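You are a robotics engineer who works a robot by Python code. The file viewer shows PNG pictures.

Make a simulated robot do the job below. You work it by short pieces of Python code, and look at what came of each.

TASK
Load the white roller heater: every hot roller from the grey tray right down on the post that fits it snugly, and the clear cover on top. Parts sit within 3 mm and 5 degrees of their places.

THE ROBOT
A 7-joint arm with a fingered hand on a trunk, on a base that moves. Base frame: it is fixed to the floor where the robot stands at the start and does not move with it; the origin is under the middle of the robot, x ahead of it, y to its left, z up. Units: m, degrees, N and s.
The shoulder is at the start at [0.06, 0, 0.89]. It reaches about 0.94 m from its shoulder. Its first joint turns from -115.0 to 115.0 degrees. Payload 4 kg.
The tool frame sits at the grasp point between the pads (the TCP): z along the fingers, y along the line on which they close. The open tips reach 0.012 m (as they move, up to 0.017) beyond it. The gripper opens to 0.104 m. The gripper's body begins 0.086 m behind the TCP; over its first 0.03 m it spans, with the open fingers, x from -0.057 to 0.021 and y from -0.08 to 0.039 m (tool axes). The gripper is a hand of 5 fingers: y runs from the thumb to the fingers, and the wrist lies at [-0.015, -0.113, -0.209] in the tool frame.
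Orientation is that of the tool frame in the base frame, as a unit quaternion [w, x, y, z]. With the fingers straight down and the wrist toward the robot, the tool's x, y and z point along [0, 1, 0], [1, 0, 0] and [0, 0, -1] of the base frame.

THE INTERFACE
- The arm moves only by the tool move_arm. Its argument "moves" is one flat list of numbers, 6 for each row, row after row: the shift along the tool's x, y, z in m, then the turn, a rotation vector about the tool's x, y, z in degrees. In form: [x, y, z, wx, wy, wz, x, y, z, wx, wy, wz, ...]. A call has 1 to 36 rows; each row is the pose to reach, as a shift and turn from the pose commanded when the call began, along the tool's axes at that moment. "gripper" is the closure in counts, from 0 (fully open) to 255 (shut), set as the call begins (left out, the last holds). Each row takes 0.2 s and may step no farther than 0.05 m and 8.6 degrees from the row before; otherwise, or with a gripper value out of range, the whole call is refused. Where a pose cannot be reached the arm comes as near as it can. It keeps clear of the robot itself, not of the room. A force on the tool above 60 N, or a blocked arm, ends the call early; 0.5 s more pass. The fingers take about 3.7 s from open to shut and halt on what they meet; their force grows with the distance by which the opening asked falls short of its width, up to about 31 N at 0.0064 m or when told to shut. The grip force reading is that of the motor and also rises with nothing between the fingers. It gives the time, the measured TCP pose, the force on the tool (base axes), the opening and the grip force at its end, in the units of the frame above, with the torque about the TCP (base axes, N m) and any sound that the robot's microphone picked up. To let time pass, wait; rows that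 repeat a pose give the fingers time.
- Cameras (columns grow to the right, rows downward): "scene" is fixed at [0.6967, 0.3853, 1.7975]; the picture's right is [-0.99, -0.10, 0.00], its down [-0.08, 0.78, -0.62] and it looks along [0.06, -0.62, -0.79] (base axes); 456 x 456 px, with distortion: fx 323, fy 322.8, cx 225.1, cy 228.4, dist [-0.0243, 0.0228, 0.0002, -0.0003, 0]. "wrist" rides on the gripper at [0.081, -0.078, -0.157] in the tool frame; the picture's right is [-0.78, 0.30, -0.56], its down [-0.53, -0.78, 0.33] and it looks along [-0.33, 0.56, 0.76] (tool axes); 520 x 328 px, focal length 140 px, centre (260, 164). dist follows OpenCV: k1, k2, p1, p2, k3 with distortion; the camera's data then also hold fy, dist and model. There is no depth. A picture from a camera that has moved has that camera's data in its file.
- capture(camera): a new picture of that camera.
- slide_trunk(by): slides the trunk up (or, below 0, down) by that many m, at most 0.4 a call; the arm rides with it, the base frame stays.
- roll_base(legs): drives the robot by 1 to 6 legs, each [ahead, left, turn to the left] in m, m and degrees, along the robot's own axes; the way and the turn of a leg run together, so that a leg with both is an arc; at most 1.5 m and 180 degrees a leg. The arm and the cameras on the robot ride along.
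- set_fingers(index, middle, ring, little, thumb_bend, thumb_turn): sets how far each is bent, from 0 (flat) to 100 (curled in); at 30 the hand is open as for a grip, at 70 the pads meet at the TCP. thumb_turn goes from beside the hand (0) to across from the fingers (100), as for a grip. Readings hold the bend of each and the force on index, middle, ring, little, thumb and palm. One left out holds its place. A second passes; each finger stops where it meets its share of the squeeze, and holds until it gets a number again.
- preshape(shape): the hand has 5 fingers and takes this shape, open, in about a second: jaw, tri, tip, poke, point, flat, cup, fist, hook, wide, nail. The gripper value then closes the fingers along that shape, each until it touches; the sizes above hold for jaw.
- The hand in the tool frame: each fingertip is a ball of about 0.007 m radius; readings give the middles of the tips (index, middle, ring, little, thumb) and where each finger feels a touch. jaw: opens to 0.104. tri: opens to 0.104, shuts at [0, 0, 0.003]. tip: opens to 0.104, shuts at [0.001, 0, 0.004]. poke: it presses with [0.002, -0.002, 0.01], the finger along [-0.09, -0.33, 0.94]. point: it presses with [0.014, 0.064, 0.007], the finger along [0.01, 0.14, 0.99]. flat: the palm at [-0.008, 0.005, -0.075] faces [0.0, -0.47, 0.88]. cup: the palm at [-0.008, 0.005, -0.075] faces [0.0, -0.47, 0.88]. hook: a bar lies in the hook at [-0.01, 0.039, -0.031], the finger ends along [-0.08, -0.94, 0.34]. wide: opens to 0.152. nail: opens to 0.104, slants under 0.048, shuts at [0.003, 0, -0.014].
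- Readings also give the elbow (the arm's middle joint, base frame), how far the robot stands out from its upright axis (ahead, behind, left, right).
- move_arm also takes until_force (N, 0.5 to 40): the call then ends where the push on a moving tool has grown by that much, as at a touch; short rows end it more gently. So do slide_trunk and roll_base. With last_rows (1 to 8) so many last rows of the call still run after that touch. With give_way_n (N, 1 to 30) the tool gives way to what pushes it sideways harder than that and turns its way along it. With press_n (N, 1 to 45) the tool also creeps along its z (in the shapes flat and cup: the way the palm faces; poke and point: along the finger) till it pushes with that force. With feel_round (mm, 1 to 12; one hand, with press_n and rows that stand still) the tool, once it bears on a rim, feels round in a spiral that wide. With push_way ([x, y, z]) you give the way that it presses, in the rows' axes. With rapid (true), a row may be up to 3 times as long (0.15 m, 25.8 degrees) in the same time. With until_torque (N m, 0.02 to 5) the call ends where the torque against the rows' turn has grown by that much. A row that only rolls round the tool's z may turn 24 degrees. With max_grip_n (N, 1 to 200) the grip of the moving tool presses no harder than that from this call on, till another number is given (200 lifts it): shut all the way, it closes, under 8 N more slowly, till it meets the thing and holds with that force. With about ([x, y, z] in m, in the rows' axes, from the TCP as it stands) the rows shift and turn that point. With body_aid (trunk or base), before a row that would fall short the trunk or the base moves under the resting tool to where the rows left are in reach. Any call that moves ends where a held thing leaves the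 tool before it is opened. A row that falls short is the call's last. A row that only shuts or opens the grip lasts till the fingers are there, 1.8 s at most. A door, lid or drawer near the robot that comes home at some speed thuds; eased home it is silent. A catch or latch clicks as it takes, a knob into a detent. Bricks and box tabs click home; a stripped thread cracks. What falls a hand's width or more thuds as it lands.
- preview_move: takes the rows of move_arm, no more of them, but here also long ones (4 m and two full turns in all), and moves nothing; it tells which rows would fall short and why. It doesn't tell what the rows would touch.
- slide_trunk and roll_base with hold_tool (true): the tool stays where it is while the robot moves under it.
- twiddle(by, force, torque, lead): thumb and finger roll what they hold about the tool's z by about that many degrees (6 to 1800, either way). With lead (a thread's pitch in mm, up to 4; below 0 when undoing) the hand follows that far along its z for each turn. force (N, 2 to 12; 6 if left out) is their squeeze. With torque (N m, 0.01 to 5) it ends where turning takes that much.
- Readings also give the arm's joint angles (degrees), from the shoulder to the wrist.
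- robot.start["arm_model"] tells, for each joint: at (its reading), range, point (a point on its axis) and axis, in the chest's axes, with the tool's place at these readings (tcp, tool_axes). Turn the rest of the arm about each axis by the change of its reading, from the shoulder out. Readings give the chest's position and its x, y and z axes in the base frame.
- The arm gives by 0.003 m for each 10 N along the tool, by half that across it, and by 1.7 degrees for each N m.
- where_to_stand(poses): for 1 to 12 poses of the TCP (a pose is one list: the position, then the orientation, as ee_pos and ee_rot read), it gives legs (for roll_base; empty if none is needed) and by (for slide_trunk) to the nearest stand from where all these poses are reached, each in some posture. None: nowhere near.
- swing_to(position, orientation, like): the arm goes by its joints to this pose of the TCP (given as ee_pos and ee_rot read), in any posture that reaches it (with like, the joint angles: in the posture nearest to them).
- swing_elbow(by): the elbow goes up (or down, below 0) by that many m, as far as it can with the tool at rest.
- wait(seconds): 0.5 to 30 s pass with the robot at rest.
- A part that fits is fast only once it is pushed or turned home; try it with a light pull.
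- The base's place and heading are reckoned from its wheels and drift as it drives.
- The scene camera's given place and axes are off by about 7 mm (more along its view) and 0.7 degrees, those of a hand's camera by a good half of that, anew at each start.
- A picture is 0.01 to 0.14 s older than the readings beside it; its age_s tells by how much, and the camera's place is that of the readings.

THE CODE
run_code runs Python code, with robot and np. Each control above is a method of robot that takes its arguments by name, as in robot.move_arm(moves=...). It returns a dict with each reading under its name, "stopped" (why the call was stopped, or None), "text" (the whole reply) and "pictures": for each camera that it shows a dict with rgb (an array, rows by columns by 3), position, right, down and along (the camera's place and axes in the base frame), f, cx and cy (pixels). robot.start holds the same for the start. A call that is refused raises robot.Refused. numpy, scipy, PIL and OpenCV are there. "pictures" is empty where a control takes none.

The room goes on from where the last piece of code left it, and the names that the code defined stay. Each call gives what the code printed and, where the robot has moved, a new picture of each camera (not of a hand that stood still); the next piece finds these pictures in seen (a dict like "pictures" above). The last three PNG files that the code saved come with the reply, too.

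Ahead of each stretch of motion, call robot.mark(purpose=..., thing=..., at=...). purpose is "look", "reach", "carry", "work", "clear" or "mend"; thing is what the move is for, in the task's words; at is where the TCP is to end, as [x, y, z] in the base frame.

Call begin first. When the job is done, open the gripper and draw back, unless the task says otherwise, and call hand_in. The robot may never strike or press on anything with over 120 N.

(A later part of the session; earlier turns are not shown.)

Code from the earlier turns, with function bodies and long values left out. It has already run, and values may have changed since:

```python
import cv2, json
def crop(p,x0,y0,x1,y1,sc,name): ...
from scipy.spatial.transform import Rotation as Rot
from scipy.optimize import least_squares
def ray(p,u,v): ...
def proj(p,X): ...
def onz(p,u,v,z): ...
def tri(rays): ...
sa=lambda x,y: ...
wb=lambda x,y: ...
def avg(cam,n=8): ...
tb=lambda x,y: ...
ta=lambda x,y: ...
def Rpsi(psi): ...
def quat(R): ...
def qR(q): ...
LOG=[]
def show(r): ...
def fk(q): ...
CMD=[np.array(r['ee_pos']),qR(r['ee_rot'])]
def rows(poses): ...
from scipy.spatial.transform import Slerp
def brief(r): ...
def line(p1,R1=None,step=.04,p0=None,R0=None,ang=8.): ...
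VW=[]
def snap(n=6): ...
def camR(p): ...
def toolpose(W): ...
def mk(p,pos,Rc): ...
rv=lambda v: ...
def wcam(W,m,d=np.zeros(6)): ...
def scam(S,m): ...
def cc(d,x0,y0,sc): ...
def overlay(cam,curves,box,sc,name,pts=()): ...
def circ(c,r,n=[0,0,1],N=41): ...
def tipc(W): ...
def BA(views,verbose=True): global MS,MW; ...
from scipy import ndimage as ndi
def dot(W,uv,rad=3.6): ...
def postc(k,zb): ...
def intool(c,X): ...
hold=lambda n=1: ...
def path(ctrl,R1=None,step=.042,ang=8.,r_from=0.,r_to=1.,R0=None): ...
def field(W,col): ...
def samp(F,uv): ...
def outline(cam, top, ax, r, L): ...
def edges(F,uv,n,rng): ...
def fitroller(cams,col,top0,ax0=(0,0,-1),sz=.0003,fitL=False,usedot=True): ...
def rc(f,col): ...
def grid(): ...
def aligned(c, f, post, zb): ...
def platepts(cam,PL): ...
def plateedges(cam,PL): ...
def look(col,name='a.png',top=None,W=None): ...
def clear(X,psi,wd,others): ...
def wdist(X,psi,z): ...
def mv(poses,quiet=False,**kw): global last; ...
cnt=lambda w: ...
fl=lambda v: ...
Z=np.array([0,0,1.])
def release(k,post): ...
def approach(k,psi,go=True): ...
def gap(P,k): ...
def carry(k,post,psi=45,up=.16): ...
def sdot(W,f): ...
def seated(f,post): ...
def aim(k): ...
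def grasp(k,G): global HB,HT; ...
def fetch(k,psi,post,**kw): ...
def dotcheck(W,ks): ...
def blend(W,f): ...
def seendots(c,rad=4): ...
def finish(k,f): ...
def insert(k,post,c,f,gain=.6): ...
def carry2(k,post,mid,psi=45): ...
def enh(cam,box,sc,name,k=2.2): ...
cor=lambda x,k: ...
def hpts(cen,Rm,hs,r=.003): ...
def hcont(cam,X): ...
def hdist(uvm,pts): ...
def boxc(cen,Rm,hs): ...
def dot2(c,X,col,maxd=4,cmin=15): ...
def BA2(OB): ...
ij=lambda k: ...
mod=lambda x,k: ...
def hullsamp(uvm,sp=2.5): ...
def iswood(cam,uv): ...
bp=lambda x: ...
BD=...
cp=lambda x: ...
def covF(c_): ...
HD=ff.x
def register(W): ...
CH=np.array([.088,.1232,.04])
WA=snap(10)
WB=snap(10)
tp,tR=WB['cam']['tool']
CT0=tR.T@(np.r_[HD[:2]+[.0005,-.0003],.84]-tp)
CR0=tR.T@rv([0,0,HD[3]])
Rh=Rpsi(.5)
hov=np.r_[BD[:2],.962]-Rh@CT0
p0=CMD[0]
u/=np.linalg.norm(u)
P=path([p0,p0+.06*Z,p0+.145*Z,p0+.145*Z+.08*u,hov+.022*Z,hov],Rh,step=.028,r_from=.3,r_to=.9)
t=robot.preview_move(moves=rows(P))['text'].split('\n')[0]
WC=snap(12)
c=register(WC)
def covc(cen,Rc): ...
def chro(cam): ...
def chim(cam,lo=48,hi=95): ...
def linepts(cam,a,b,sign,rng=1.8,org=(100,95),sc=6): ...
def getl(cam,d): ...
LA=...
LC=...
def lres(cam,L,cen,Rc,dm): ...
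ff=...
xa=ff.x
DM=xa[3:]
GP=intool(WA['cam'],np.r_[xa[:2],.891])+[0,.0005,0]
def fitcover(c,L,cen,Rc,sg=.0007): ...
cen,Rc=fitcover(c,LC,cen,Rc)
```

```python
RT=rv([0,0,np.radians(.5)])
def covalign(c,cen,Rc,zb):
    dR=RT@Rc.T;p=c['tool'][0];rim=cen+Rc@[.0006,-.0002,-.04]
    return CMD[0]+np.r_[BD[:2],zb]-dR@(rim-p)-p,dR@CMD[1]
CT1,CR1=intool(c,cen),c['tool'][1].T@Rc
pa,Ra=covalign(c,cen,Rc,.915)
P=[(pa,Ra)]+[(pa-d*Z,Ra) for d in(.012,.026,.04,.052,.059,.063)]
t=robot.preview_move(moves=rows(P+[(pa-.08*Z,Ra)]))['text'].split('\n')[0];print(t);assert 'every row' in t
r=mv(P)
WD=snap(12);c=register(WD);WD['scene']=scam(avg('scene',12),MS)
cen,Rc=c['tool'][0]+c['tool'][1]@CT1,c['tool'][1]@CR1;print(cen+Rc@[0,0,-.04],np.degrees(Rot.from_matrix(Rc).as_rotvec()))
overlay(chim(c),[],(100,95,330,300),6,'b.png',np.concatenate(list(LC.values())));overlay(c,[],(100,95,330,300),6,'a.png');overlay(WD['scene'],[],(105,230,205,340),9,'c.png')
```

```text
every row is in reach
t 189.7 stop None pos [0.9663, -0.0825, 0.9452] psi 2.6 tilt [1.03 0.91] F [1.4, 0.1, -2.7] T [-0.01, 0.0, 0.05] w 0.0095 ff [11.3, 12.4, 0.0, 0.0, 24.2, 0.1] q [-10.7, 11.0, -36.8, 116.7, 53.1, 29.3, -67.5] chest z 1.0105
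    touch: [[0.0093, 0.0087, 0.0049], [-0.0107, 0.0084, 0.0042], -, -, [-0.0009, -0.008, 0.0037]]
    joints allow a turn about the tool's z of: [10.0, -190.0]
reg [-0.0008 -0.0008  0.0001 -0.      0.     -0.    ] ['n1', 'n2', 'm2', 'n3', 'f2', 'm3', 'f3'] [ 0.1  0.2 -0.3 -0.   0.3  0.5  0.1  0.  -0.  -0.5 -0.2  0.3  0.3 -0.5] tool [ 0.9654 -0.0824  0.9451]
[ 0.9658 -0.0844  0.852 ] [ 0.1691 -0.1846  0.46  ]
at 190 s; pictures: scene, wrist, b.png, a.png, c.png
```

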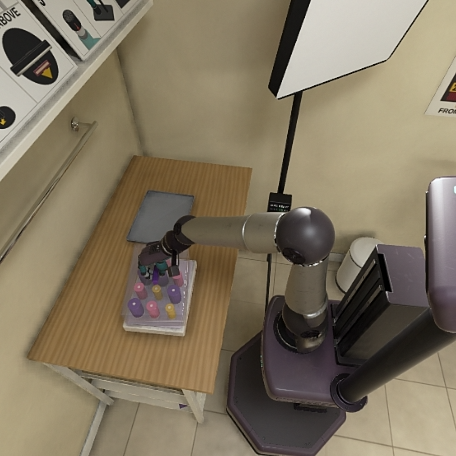

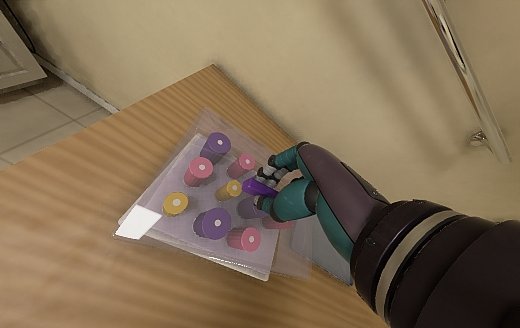

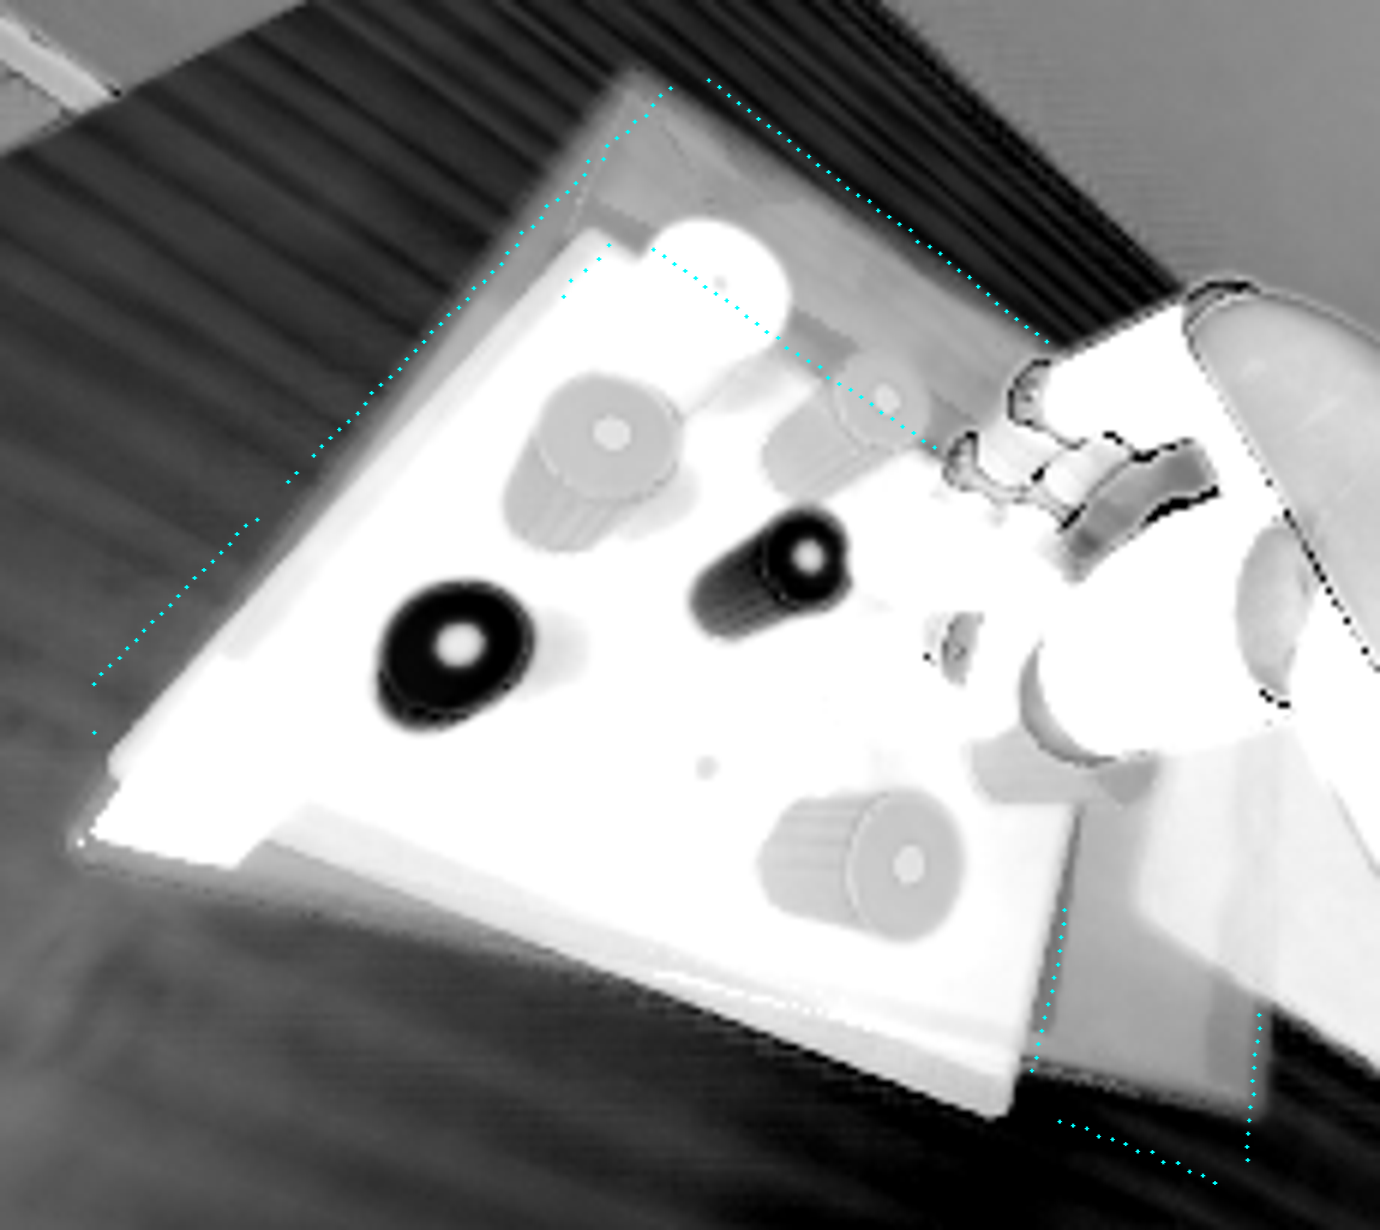

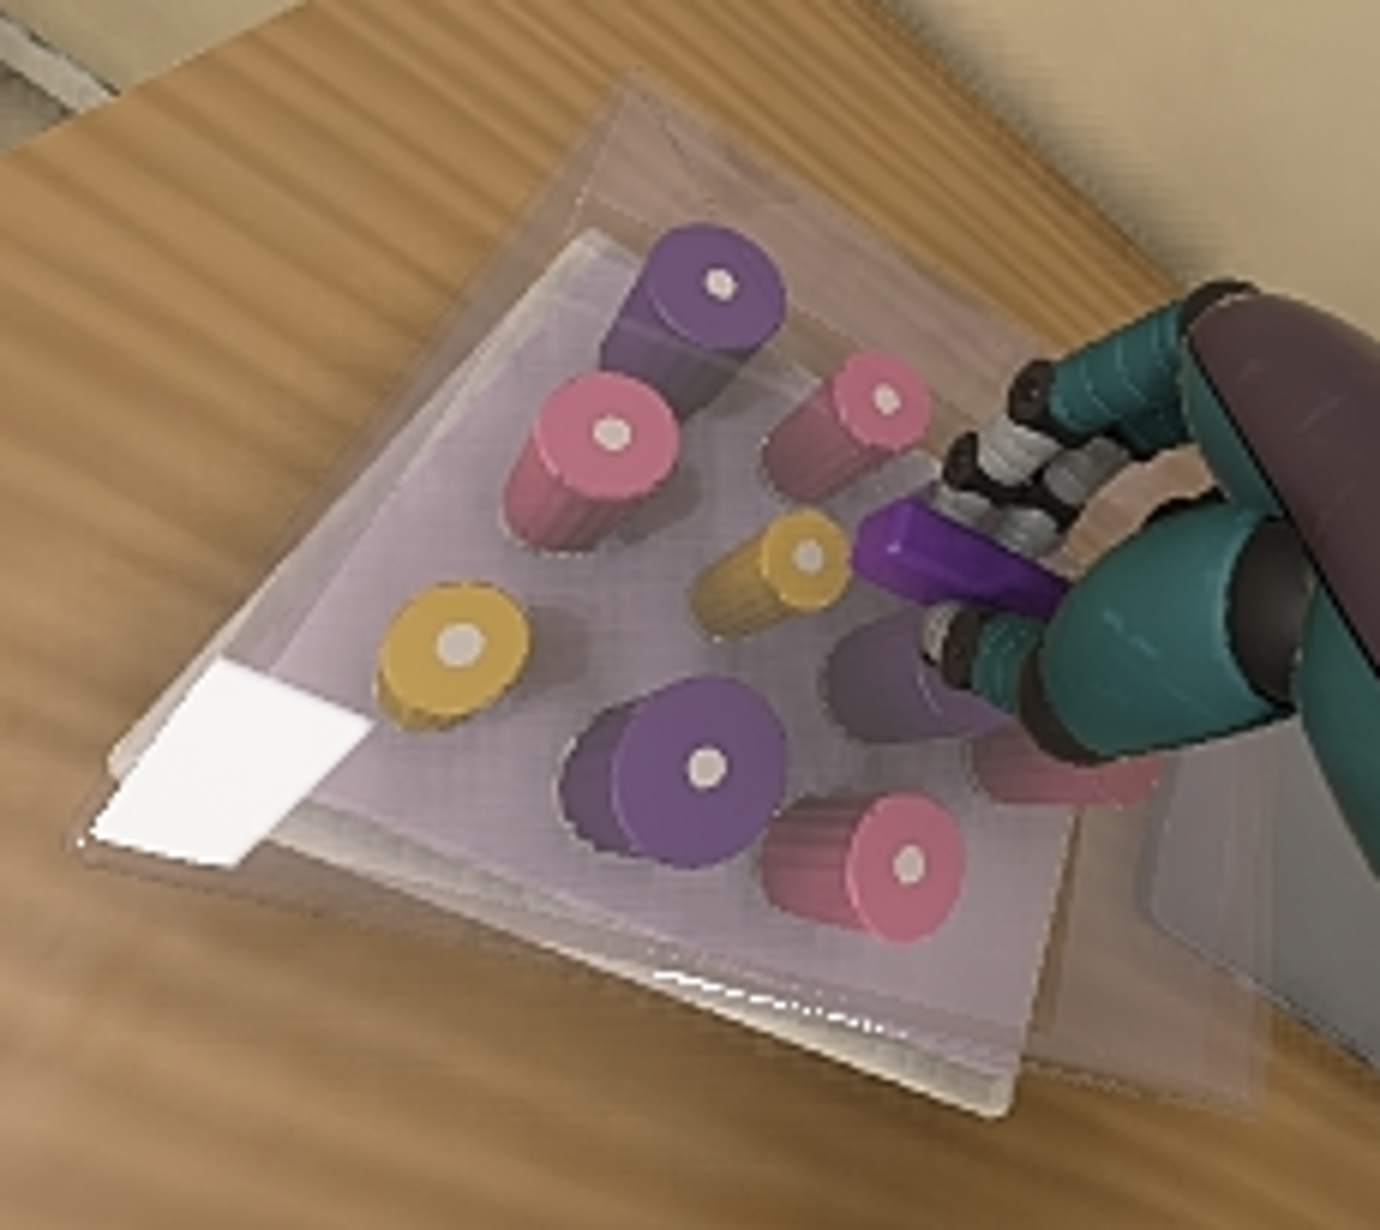

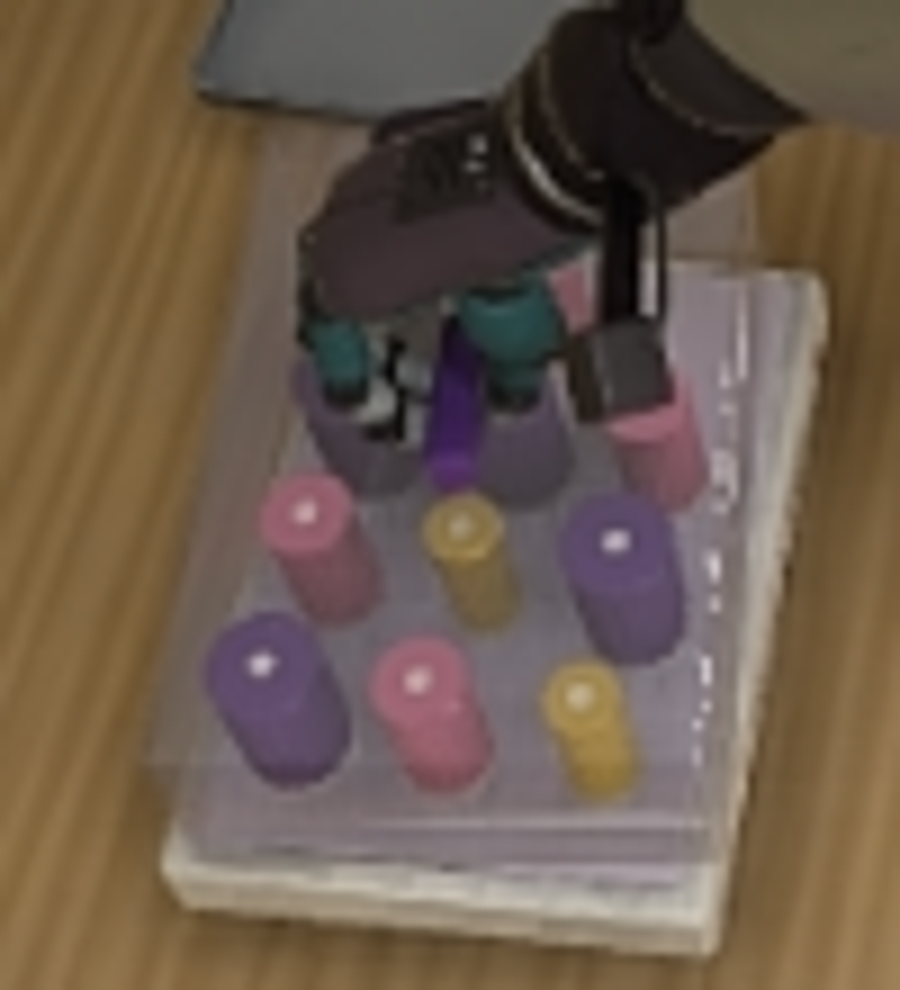

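```python
for l in LOG[-4:]:print(l['time_s'],l['fingertips'],l['bend'],l['finger forces'])
LD=getl(c,{(1,1,1):[((330,450),(620,76)),((72,830),(98,790))],(0,-1,1):[((95,865),(520,958)),((1035,1073),(1245,1120))],(0,1,1):[((650,72),(1040,345))],(1,-1,1):[((1272,1025),(1266,1105))],(1,-1,0):[((1075,860),(1050,1020))]})
cen,Rc=fitcover(c,LD,cen,rv([0,0,.1])@Rc)
a=robot.capture(camera='wrist');print(a['text'],a['taken']);print(np.abs(a['pictures']['wrist']['rgb']-WD['flt']).mean())
overlay(c,covc(cen,Rc),(100,95,330,300),5,'a.png',np.concatenate(list(LD.values())))
crop(a['pictures']['wrist'],100,95,330,300,4,'b.png')
```

```text
182.5 [[0.0084, 0.0217, 0.0038], [-0.009, 0.0212, 0.0039], [-0.0248, -0.007, -0.0549], [-0.0364, -0.008, -0.0621], [-0.0002, -0.022, 0.0034]] [59.0, 59.0, 95.0, 96.0, 60.0, 100.0] [0.0, 0.1, 0.1, 0.0, 0.2, 0.0]
184.2 [[0.0076, 0.0127, 0.0043], [-0.01, 0.013, 0.0042], [-0.0251, -0.0069, -0.0619], [-0.0359, -0.0076, -0.0675], [0.0006, -0.0119, 0.0026]] [65.0, 66.0, 100.0, 100.0, 67.0, 100.0] [12.4, 10.9, 0.1, 0.1, 23.6, 0.1]
187.8 [[0.0069, 0.0135, 0.0034], [-0.01, 0.013, 0.0042], [-0.0246, -0.004, -0.066], [-0.0372, -0.0051, -0.0709], [0.0006, -0.0119, 0.0026]] [65.0, 66.0, 100.0, 100.0, 67.0, 100.0] [11.7, 10.6, 0.1, 0.0, 22.3, 0.0]
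189.7 [[0.0094, 0.0121, 0.0043], [-0.01, 0.013, 0.0042], [-0.0246, -0.004, -0.066], [-0.0372, -0.0051, -0.0709], [-0.0019, -0.0122, 0.0026]] [66.0, 65.0, 100.0, 100.0, 67.0, 100.0] [11.3, 12.4, 0.0, 0.0, 24.2, 0.1]
rim centre [ 0.9654 -0.0826  0.8522] rot [ 1.3  -0.21  6.89] sd [0.33 0.72 0.08] grip pt [-0.0023 -0.0004  0.0018] res 0.28022563935211475
taken 
2.5348373658015424
at 190 s; pictures: a.png, b.png
```

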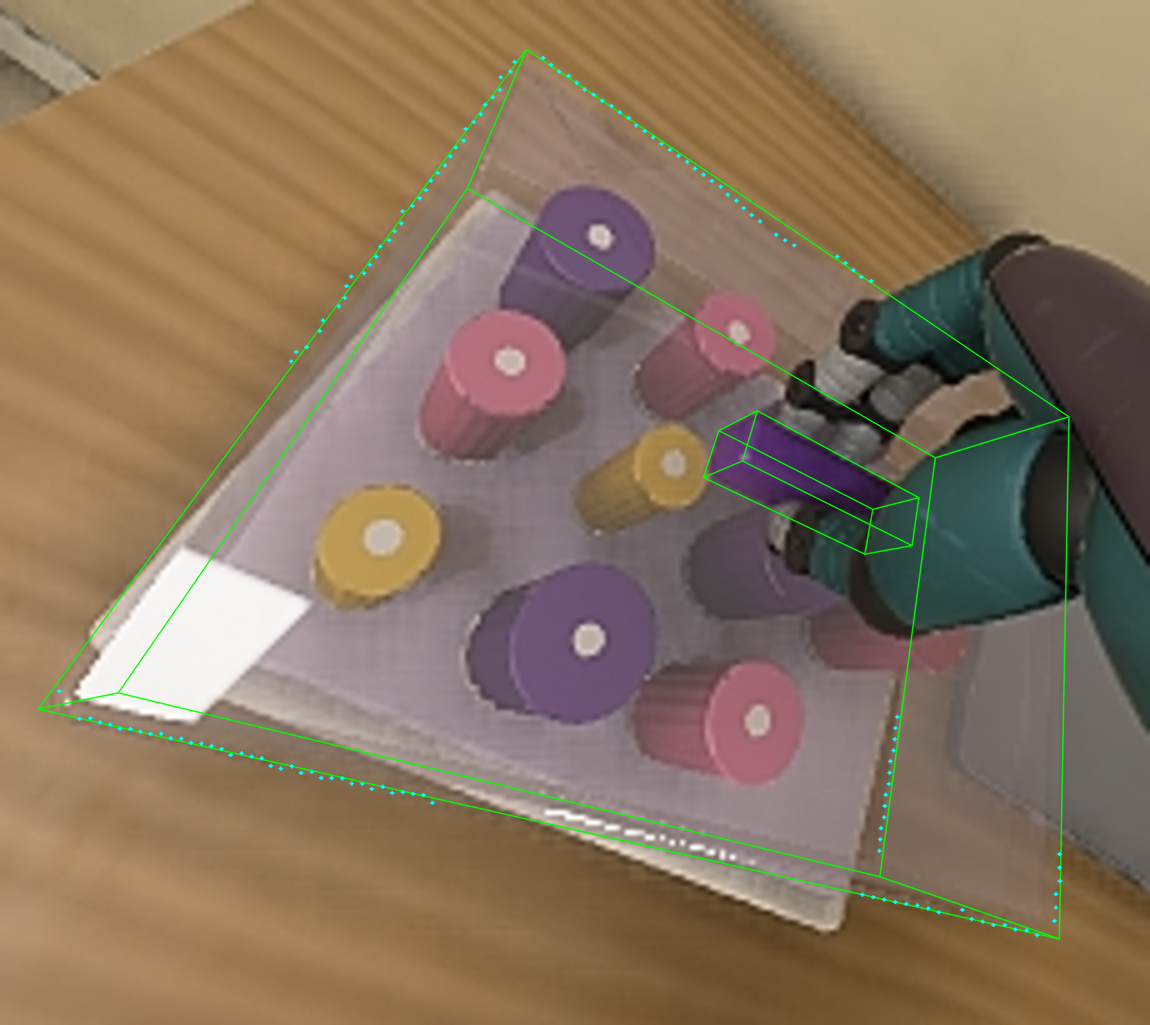

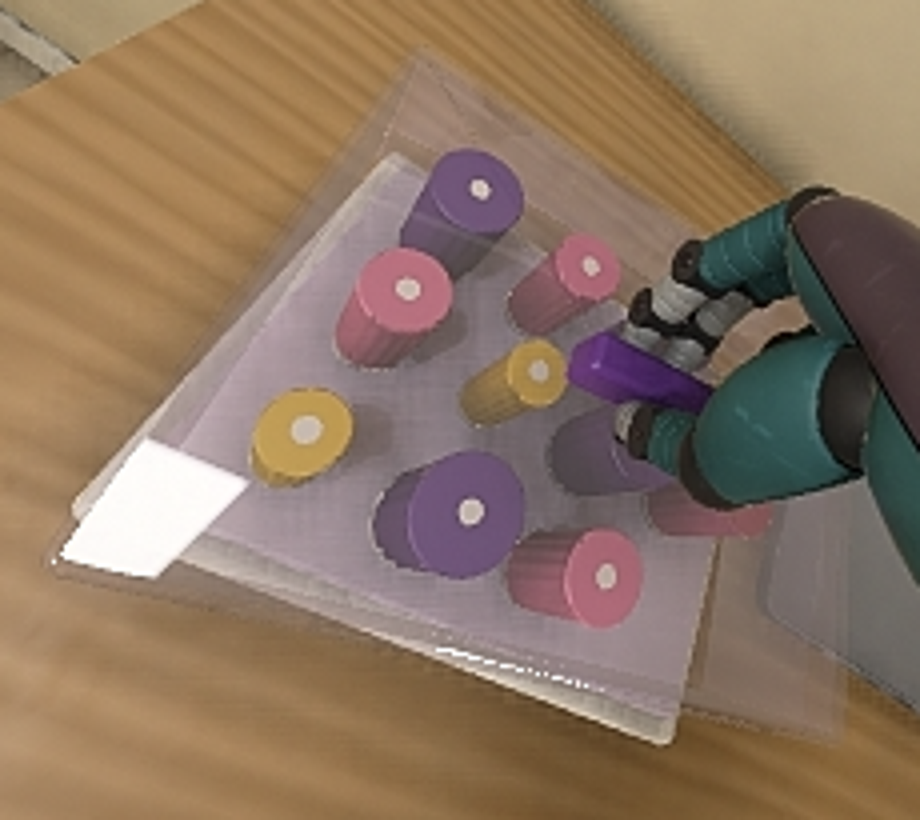

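```python
KEYS=[(0,-1,1),(0,1,1),(1,-1,1),(1,1,1),(0,1,0),(1,-1,0),(1,1,0)]
def covsamp(cam,cen,Rc,key):
    ax,sd,top=key;n=70;P=np.zeros((n,3));P[:,ax]=sd*DM[ax+(0 if top else 2)];P[:,1-ax]=np.linspace(-1,1,n)*(DM[1-ax]-.006);P[:,2]=.039 if top else -.04
    U=proj(cam,cen+P@Rc.T);t=U[-1]-U[0];nn=np.array([t[1],-t[0]])/np.linalg.norm(t);nn*=np.sign(nn@(U.mean(0)-proj(cam,cen+Rc@[0,0,P[0,2]])[0]))*(1 if top else -1)
    return U,np.tile(nn,(n,1))
def track(c,cen,Rc,sg=.0007,name='a.png',box=(100,95,330,300)):
    F=chro(c);best=None;gp=cen+Rc@[0,0,.051]
    def score(cn,Rm):
        s_=0
        for k in KEYS[:4]:
            U,N=covsamp(c,cn,Rm,k);a,b=samp(F,U-1.5*N),samp(F,U+1.5*N);s_+=(np.clip(a-b,0,10)*(a<86)*(b<68)).sum()
        return s_
    for y in np.radians(np.arange(-12,12.1,.5)):
        for tx in(-.02,0,.02):
            Rm=rv([tx,0,y])@Rc;cn=gp-Rm@[0,0,.051];s_=score(cn,Rm)
            if best is None or s_>best[0]:best=(s_,cn,Rm)
    _,cen,Rc=best
    import io,contextlib
    for rng in(3,2,1.5):
        L={}
        for k in KEYS:
            U,N=covsamp(c,cen,Rc,k);e,w=edges(F,U,N,rng);a,b=samp(F,e-2*N),samp(F,e+2*N)
            ok=(w>1.5)&(a<86)&(a>60)&((b<67) if k[2] else (b>64)&(b<75))&(samp(c['flt'][...,0],e+2*N)>90)
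            if ok.sum()>2:L[k]=e[ok]
        with contextlib.redirect_stdout(io.StringIO()) as o:cen,Rc=fitcover(c,L,cen,Rc,sg)
    print(o.getvalue().strip(),[len(v) for v in L.values()])
    overlay(c,covc(cen,Rc),box,5,name,np.concatenate(list(L.values())));return cen,Rc
GP=np.array([-.0022,-.0002,.0022])
def covlook(name='a.png',n=8,sg=.0007):
    global cen,Rc,c,WE
    WE=snap(n);c=register(WE);gp=c['tool'][0]+c['tool'][1]@GP;cen,Rc=track(c,gp-Rc@[0,0,.051],Rc,sg,name)
r=robot.wait(seconds=1);last=r;brief(r);print(r['fingertips'])
covlook()
```

```text
t 190.7 stop None pos [0.9663, -0.0824, 0.9453] psi 2.6 tilt [1.03 0.91] F [0.0, 0.1, -3.8] T [0.02, 0.0, -0.03] w 0.0095 ff [11.5, 11.4, 0.0, 0.1, 23.2, 0.0] q [-10.7, 11.0, -36.8, 116.7, 53.1, 29.3, -67.6] chest z 1.0105
    mean force: [-0.12, 0.03, -2.91]
    touch: [[0.0081, 0.008, 0.0046], [-0.0101, 0.0093, 0.0037], -, -, [-0.001, -0.0077, 0.0034]]
[[0.0079, 0.0124, 0.0039], [-0.01, 0.013, 0.0042], [-0.0246, -0.004, -0.066], [-0.0372, -0.0051, -0.0709], [-0.001, -0.0125, 0.0023]]
reg [-0.0007 -0.0008  0.0001 -0.      0.     -0.    ] ['n1', 'n2', 'm2', 'n3', 'f2', 'm3', 'f3'] [ 0.   0.2 -0.3  0.   0.3  0.5  0.1 -0.  -0.  -0.5 -0.2  0.3  0.3 -0.5] tool [ 0.9654 -0.0824  0.9452]
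rim centre [ 0.9665 -0.083   0.8522] rot [ 0.99 -0.93  5.21] sd [0.28 0.39 0.11] grip pt [-0.0022 -0.0004  0.002 ] res 0.255691688506165 [21, 39, 9, 52, 5, 11]
at 191 s; pictures: scene, wrist, a.png
```

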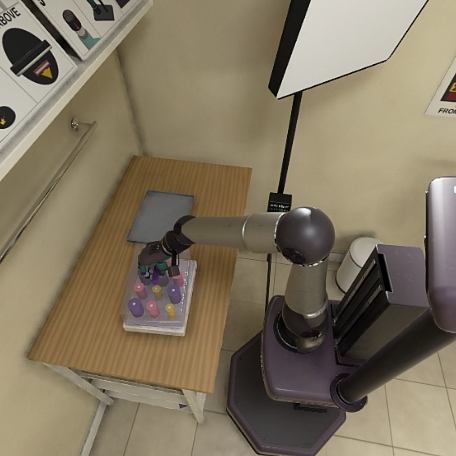

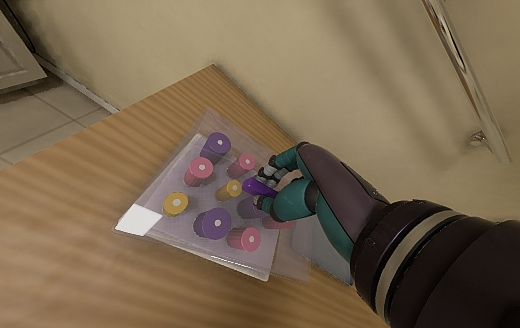

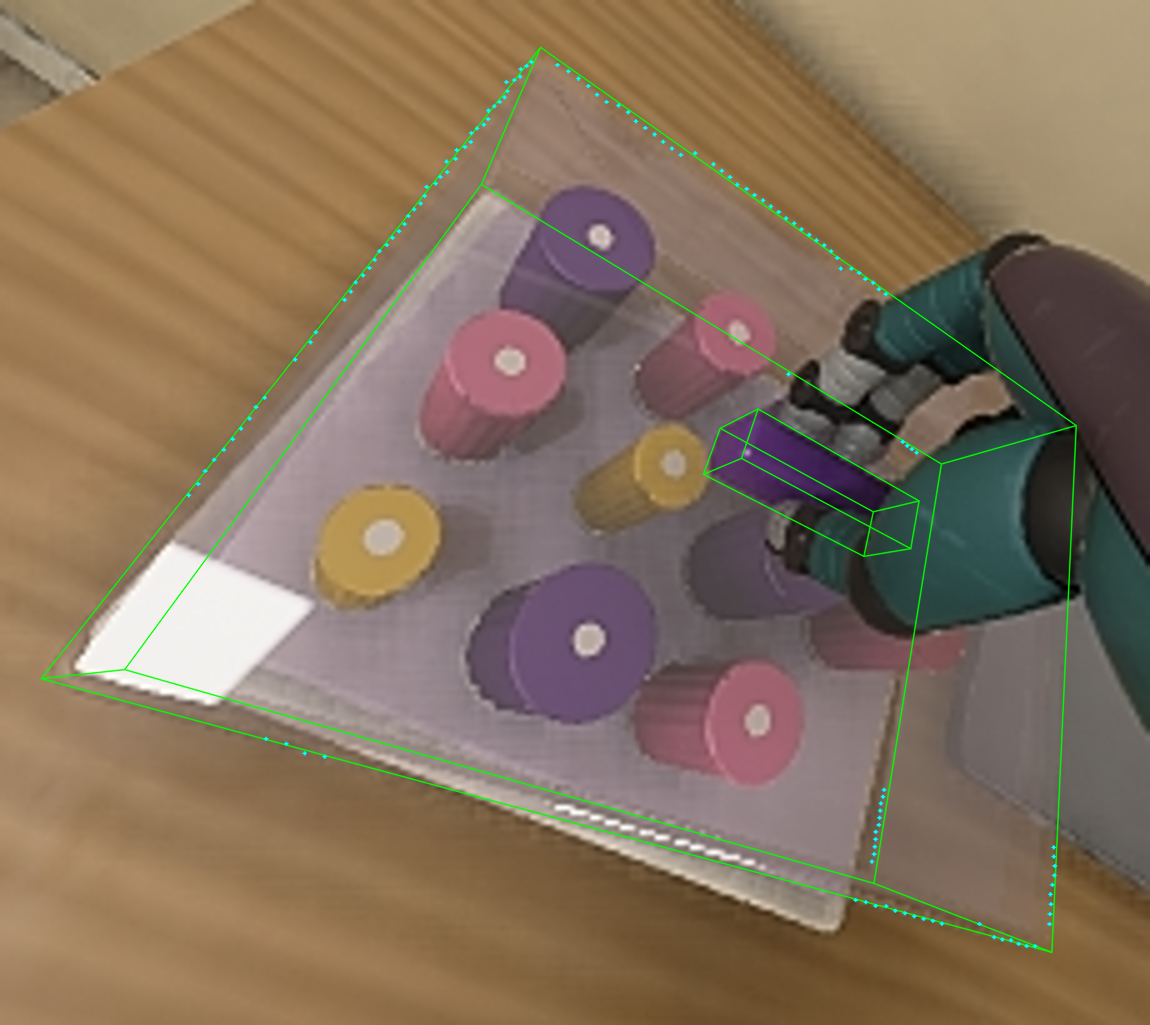

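```python
for t_ in(3,.5,.6):
    r=robot.wait(seconds=t_);last=r;print(r['time_s'],r['finger forces'],r['fingertips'][0],r['fingertips'][4])
    covlook(n=5)
```

```text
193.7 [12.6, 10.7, 0.0, 0.1, 23.4, 0.0] [0.0093, 0.0118, 0.0038] [-0.0001, -0.0126, 0.0028]
reg [-0.0008 -0.0008  0.0001 -0.      0.     -0.    ] ['n1', 'n2', 'm2', 'n3', 'f2', 'm3', 'f3'] [ 0.   0.2 -0.3  0.   0.3  0.5  0.2 -0.  -0.  -0.5 -0.1  0.4  0.3 -0.5] tool [ 0.9654 -0.0824  0.9452]
rim centre [ 0.9666 -0.083   0.8522] rot [ 0.92 -1.47  4.59] sd [0.36 0.5  0.15] grip pt [-0.0021 -0.0012  0.002 ] res 0.3571081573331727 [22, 38, 10, 34, 4, 3]
194.2 [12.4, 10.6, 0.0, 0.0, 23.5, 0.0] [0.0093, 0.0118, 0.0038] [-0.0001, -0.0126, 0.0028]
reg [-0.0008 -0.0008  0.0001 -0.      0.     -0.    ] ['n1', 'n2', 'm2', 'n3', 'f2', 'm3', 'f3'] [ 0.   0.2 -0.3  0.   0.3  0.5  0.2 -0.  -0.  -0.5 -0.1  0.4  0.3 -0.5] tool [ 0.9654 -0.0824  0.9452]
rim centre [ 0.9669 -0.083   0.852 ] rot [ 0.58 -1.36  4.19] sd [0.41 0.44 0.17] grip pt [-0.0016 -0.0007  0.0022] res 0.34628681907597597 [20, 38, 10, 43, 4, 3]
194.8 [12.9, 10.3, 0.0, 0.1, 23.6, 0.1] [0.0093, 0.0118, 0.0038] [-0.0001, -0.0126, 0.0028]
reg [-0.0008 -0.0008  0.0001 -0.      0.     -0.    ] ['n1', 'n2', 'm2', 'n3', 'f2', 'm3', 'f3'] [ 0.   0.2 -0.3 -0.   0.3  0.5  0.1 -0.  -0.  -0.5 -0.1  0.4  0.3 -0.5] tool [ 0.9654 -0.0824  0.9452]
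rim centre [ 0.9667 -0.0829  0.852 ] rot [ 0.61 -1.16  4.15] sd [0.4  0.39 0.15] grip pt [-0.0015 -0.0006  0.0022] res 0.24265439025999114 [19, 39, 10, 65, 4, 3]
at 195 s; pictures: scene, wrist, a.png
```

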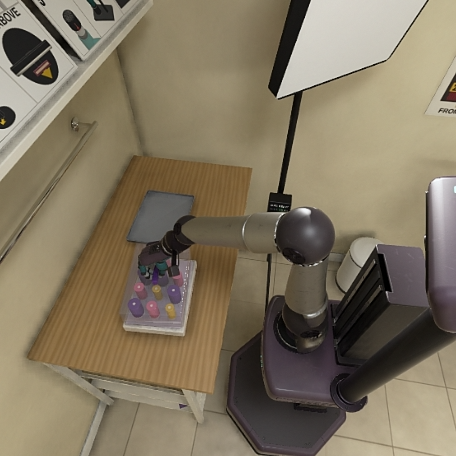

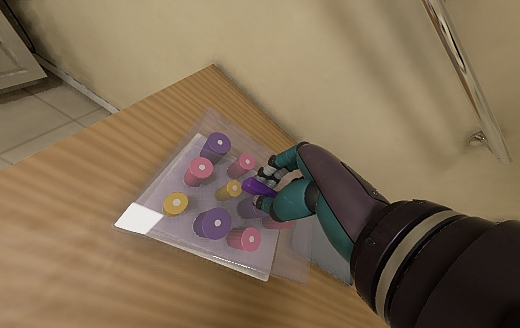

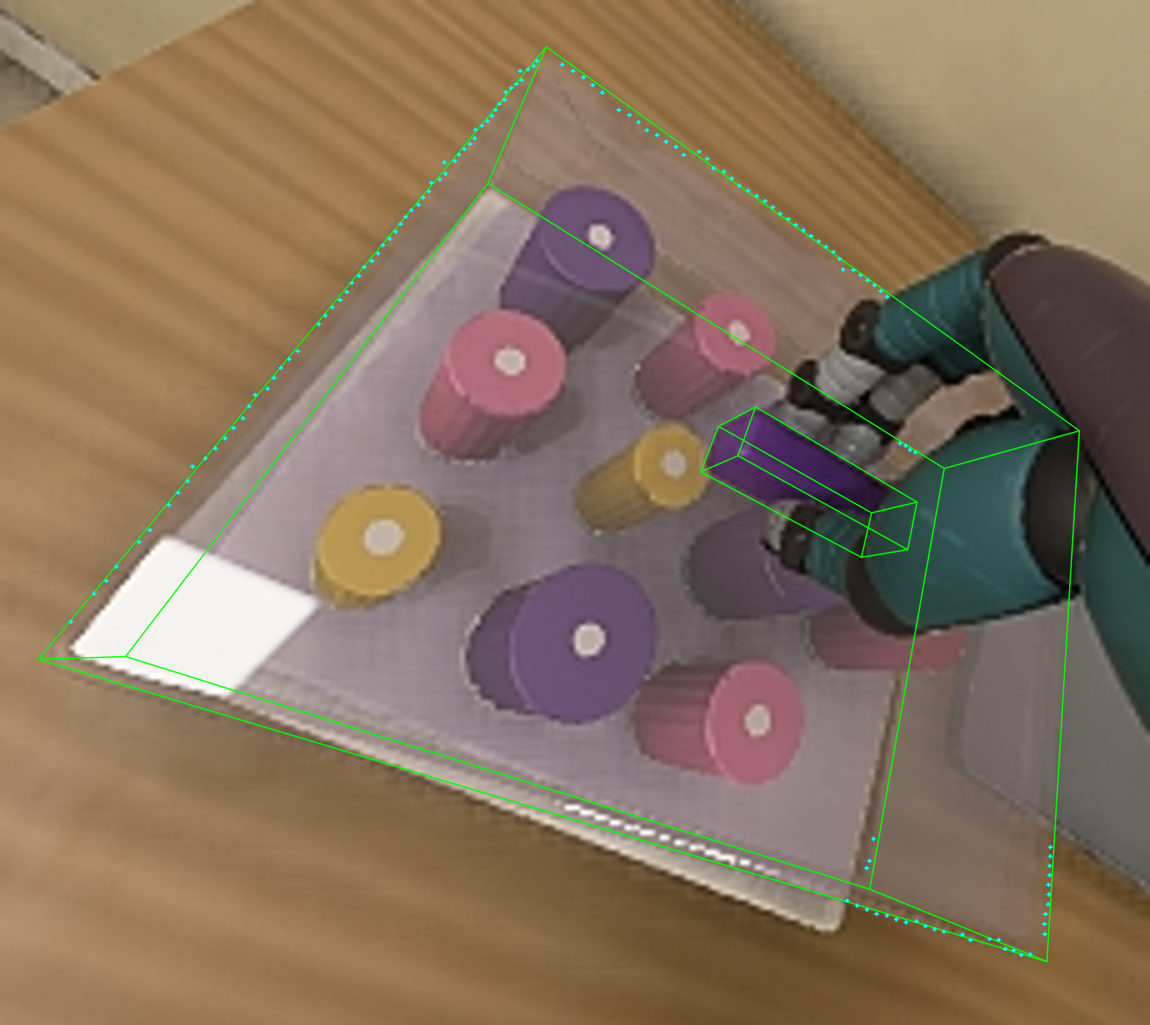

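```python
def ease(p1,R1,n):
    S=Slerp([0,1],Rot.from_matrix([CMD[1],R1]));return [(CMD[0]+(p1-CMD[0])*u,S(u).as_matrix()) for u in (1-np.cos(np.pi*np.arange(1,n+1)/n))/2]
def soft(cen,Rc,g=.75):
    v=Rot.from_matrix(Rc).as_rotvec();Rm=rv(v*[g,g,1]);return cen+(Rc-Rm)@[0,0,.03],Rm
pa,Ra=covalign(c,*soft(cen,Rc),.850)
P=ease(pa,Ra,8);print(robot.preview_move(moves=rows(P))['text'].split('\n')[0])
r=mv(P);covlook()
```

```text
every row is in reach
t 197.0 stop None pos [0.965, -0.0796, 0.9437] psi -0.8 tilt [0.24 0.24] F [-0.8, -0.3, -2.5] T [-0.03, -0.01, -0.01] w 0.0081 ff [11.9, 11.2, 0.1, 0.0, 23.5, 0.0] q [-14.2, 10.6, -38.3, 117.3, 47.9, 26.1, -59.0] chest z 1.0105
    touch: [[0.0092, 0.0083, 0.0042], [-0.0068, 0.0086, 0.0037], -, -, [0.0008, -0.0075, 0.0028]]
    joints allow a turn about the tool's z of: [10.0, -190.0]
reg [ 0.     -0.0002 -0.0001  0.     -0.      0.0001] ['n1', 'n2', 'n3', 'f2', 'm3', 'f3'] [-0.2 -0.4  0.1  0.1  0.2  0.3  0.  -0.4 -0.1  0.6  0.2 -0.7] tool [ 0.9648 -0.0794  0.9434]
rim centre [ 0.961  -0.0787  0.8501] rot [1.74 1.84 0.66] sd [0.59 0.59 0.14] grip pt [-0.0021 -0.0008  0.0024] res 0.20800328576657395 [22, 39, 16, 67]
at 197 s; pictures: scene, wrist, a.png
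```

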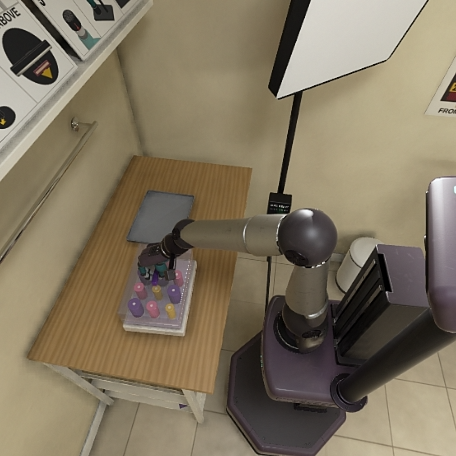

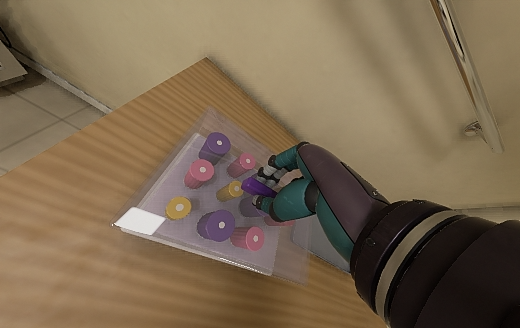

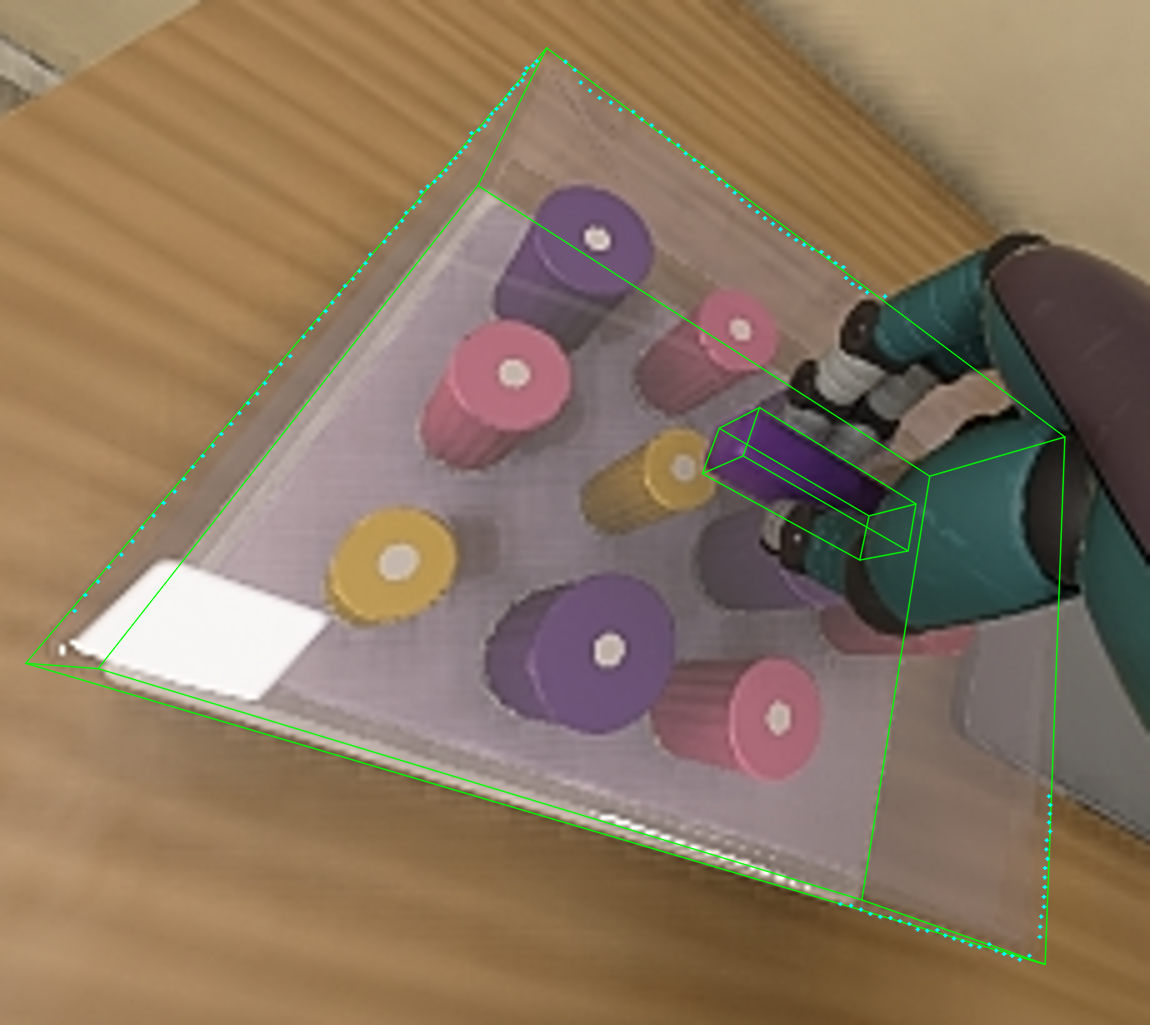

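```python
def patch(cam):
    g=cv2.resize(cam['flt'][190:250,105:185].min(2),None,fx=8,fy=8,interpolation=cv2.INTER_LINEAR);m=ndi.binary_opening(g>(g.max()*.95+145)/2,iterations=6)
    cs=max(cv2.findContours(m.astype(np.uint8),cv2.RETR_EXTERNAL,cv2.CHAIN_APPROX_NONE)[0],key=len)[:,0].astype(float);i=cs[:,0].argmax();n=len(cs)
    ls=[cv2.fitLine(cs[np.arange(i+a,i+b)%n].astype(np.float32),cv2.DIST_L2,0,.01,.01).ravel() for a,b in((10,90),(-34,-8))]
    t=np.linalg.solve(np.c_[ls[0][:2],-ls[1][:2]],ls[1][2:]-ls[0][2:]);return (ls[0][2:]+t[0]*ls[0][:2]+.5)/8+[105,190]
def lightpt(cam,tilt):
    o,d=ray(cam,*patch(cam));n=rv(np.radians([*tilt,0]))@Z;q=cam['tool'][0]-.014*Z;X=o+d*((q-o)@n)/(d@n);e=d-2*(d@n)*n;return X+e*(2.5-X[2])/e[2]
FT=[(-.97,1.11),(1.3,-.21),(.99,-.93),(.92,-1.47),(.58,-1.36),(.61,-1.16),(1.74,1.84)]
for V,tl in zip(VW[-7:],FT):print(patch(V['cam']),lightpt(V['cam'],tl),lightpt(V['cam'],(0,0)))
for V,uv in((WA,(100+266/6,95+812/6)),(VW[51],(110+196/6,70+958/6))):
    X=onz(V['cam'],*uv,.879);d=ray(V['cam'],*uv)[1]*[1,1,-1];print('ref',X+d*(2.5-X[2])/d[2])
WE=snap(24);c=register(WE);SE=scam(avg('scene',24),MS)
overlay(chim(c,80,112),[],(110,120,290,285),8,'a.png');overlay(chim(c,55,90),[],(100,95,330,300),6,'b.png');enh(SE,(112,235,205,340),10,'c.png',1.8)
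```

```text
[164.7372 225.822 ] [ 0.9547 -0.0093  2.5   ] [ 0.8967 -0.0601  2.5   ]
[162.7659 215.6091] [ 0.99   -0.0361  2.5   ] [1.0018 0.0351 2.5   ]
[163.2549 215.7451] [ 0.9515 -0.0233  2.5   ] [1.0026 0.0309 2.5   ]
[164.1692 215.404 ] [ 0.9277 -0.0246  2.5   ] [1.0083 0.0258 2.5   ]
[164.1719 215.4205] [ 0.9336 -0.0061  2.5   ] [1.0082 0.0256 2.5   ]
[164.1914 215.4145] [ 0.9446 -0.0079  2.5   ] [1.0083 0.0255 2.5   ]
[166.3401 218.3855] [ 1.0755 -0.1185  2.5   ] [ 0.9742 -0.0229  2.5   ]
ref [1.0382 0.0211 2.5   ]
ref [1.0373 0.0375 2.5   ]
reg [ 0.     -0.0002 -0.      0.     -0.      0.0001] ['n1', 'n2', 'n3', 'f2', 'm3', 'f3'] [-0.2 -0.4  0.   0.1  0.2  0.3  0.1 -0.4 -0.1  0.6  0.2 -0.7] tool [ 0.9648 -0.0794  0.9434]
at 197 s; pictures: a.png, b.png, c.png
```

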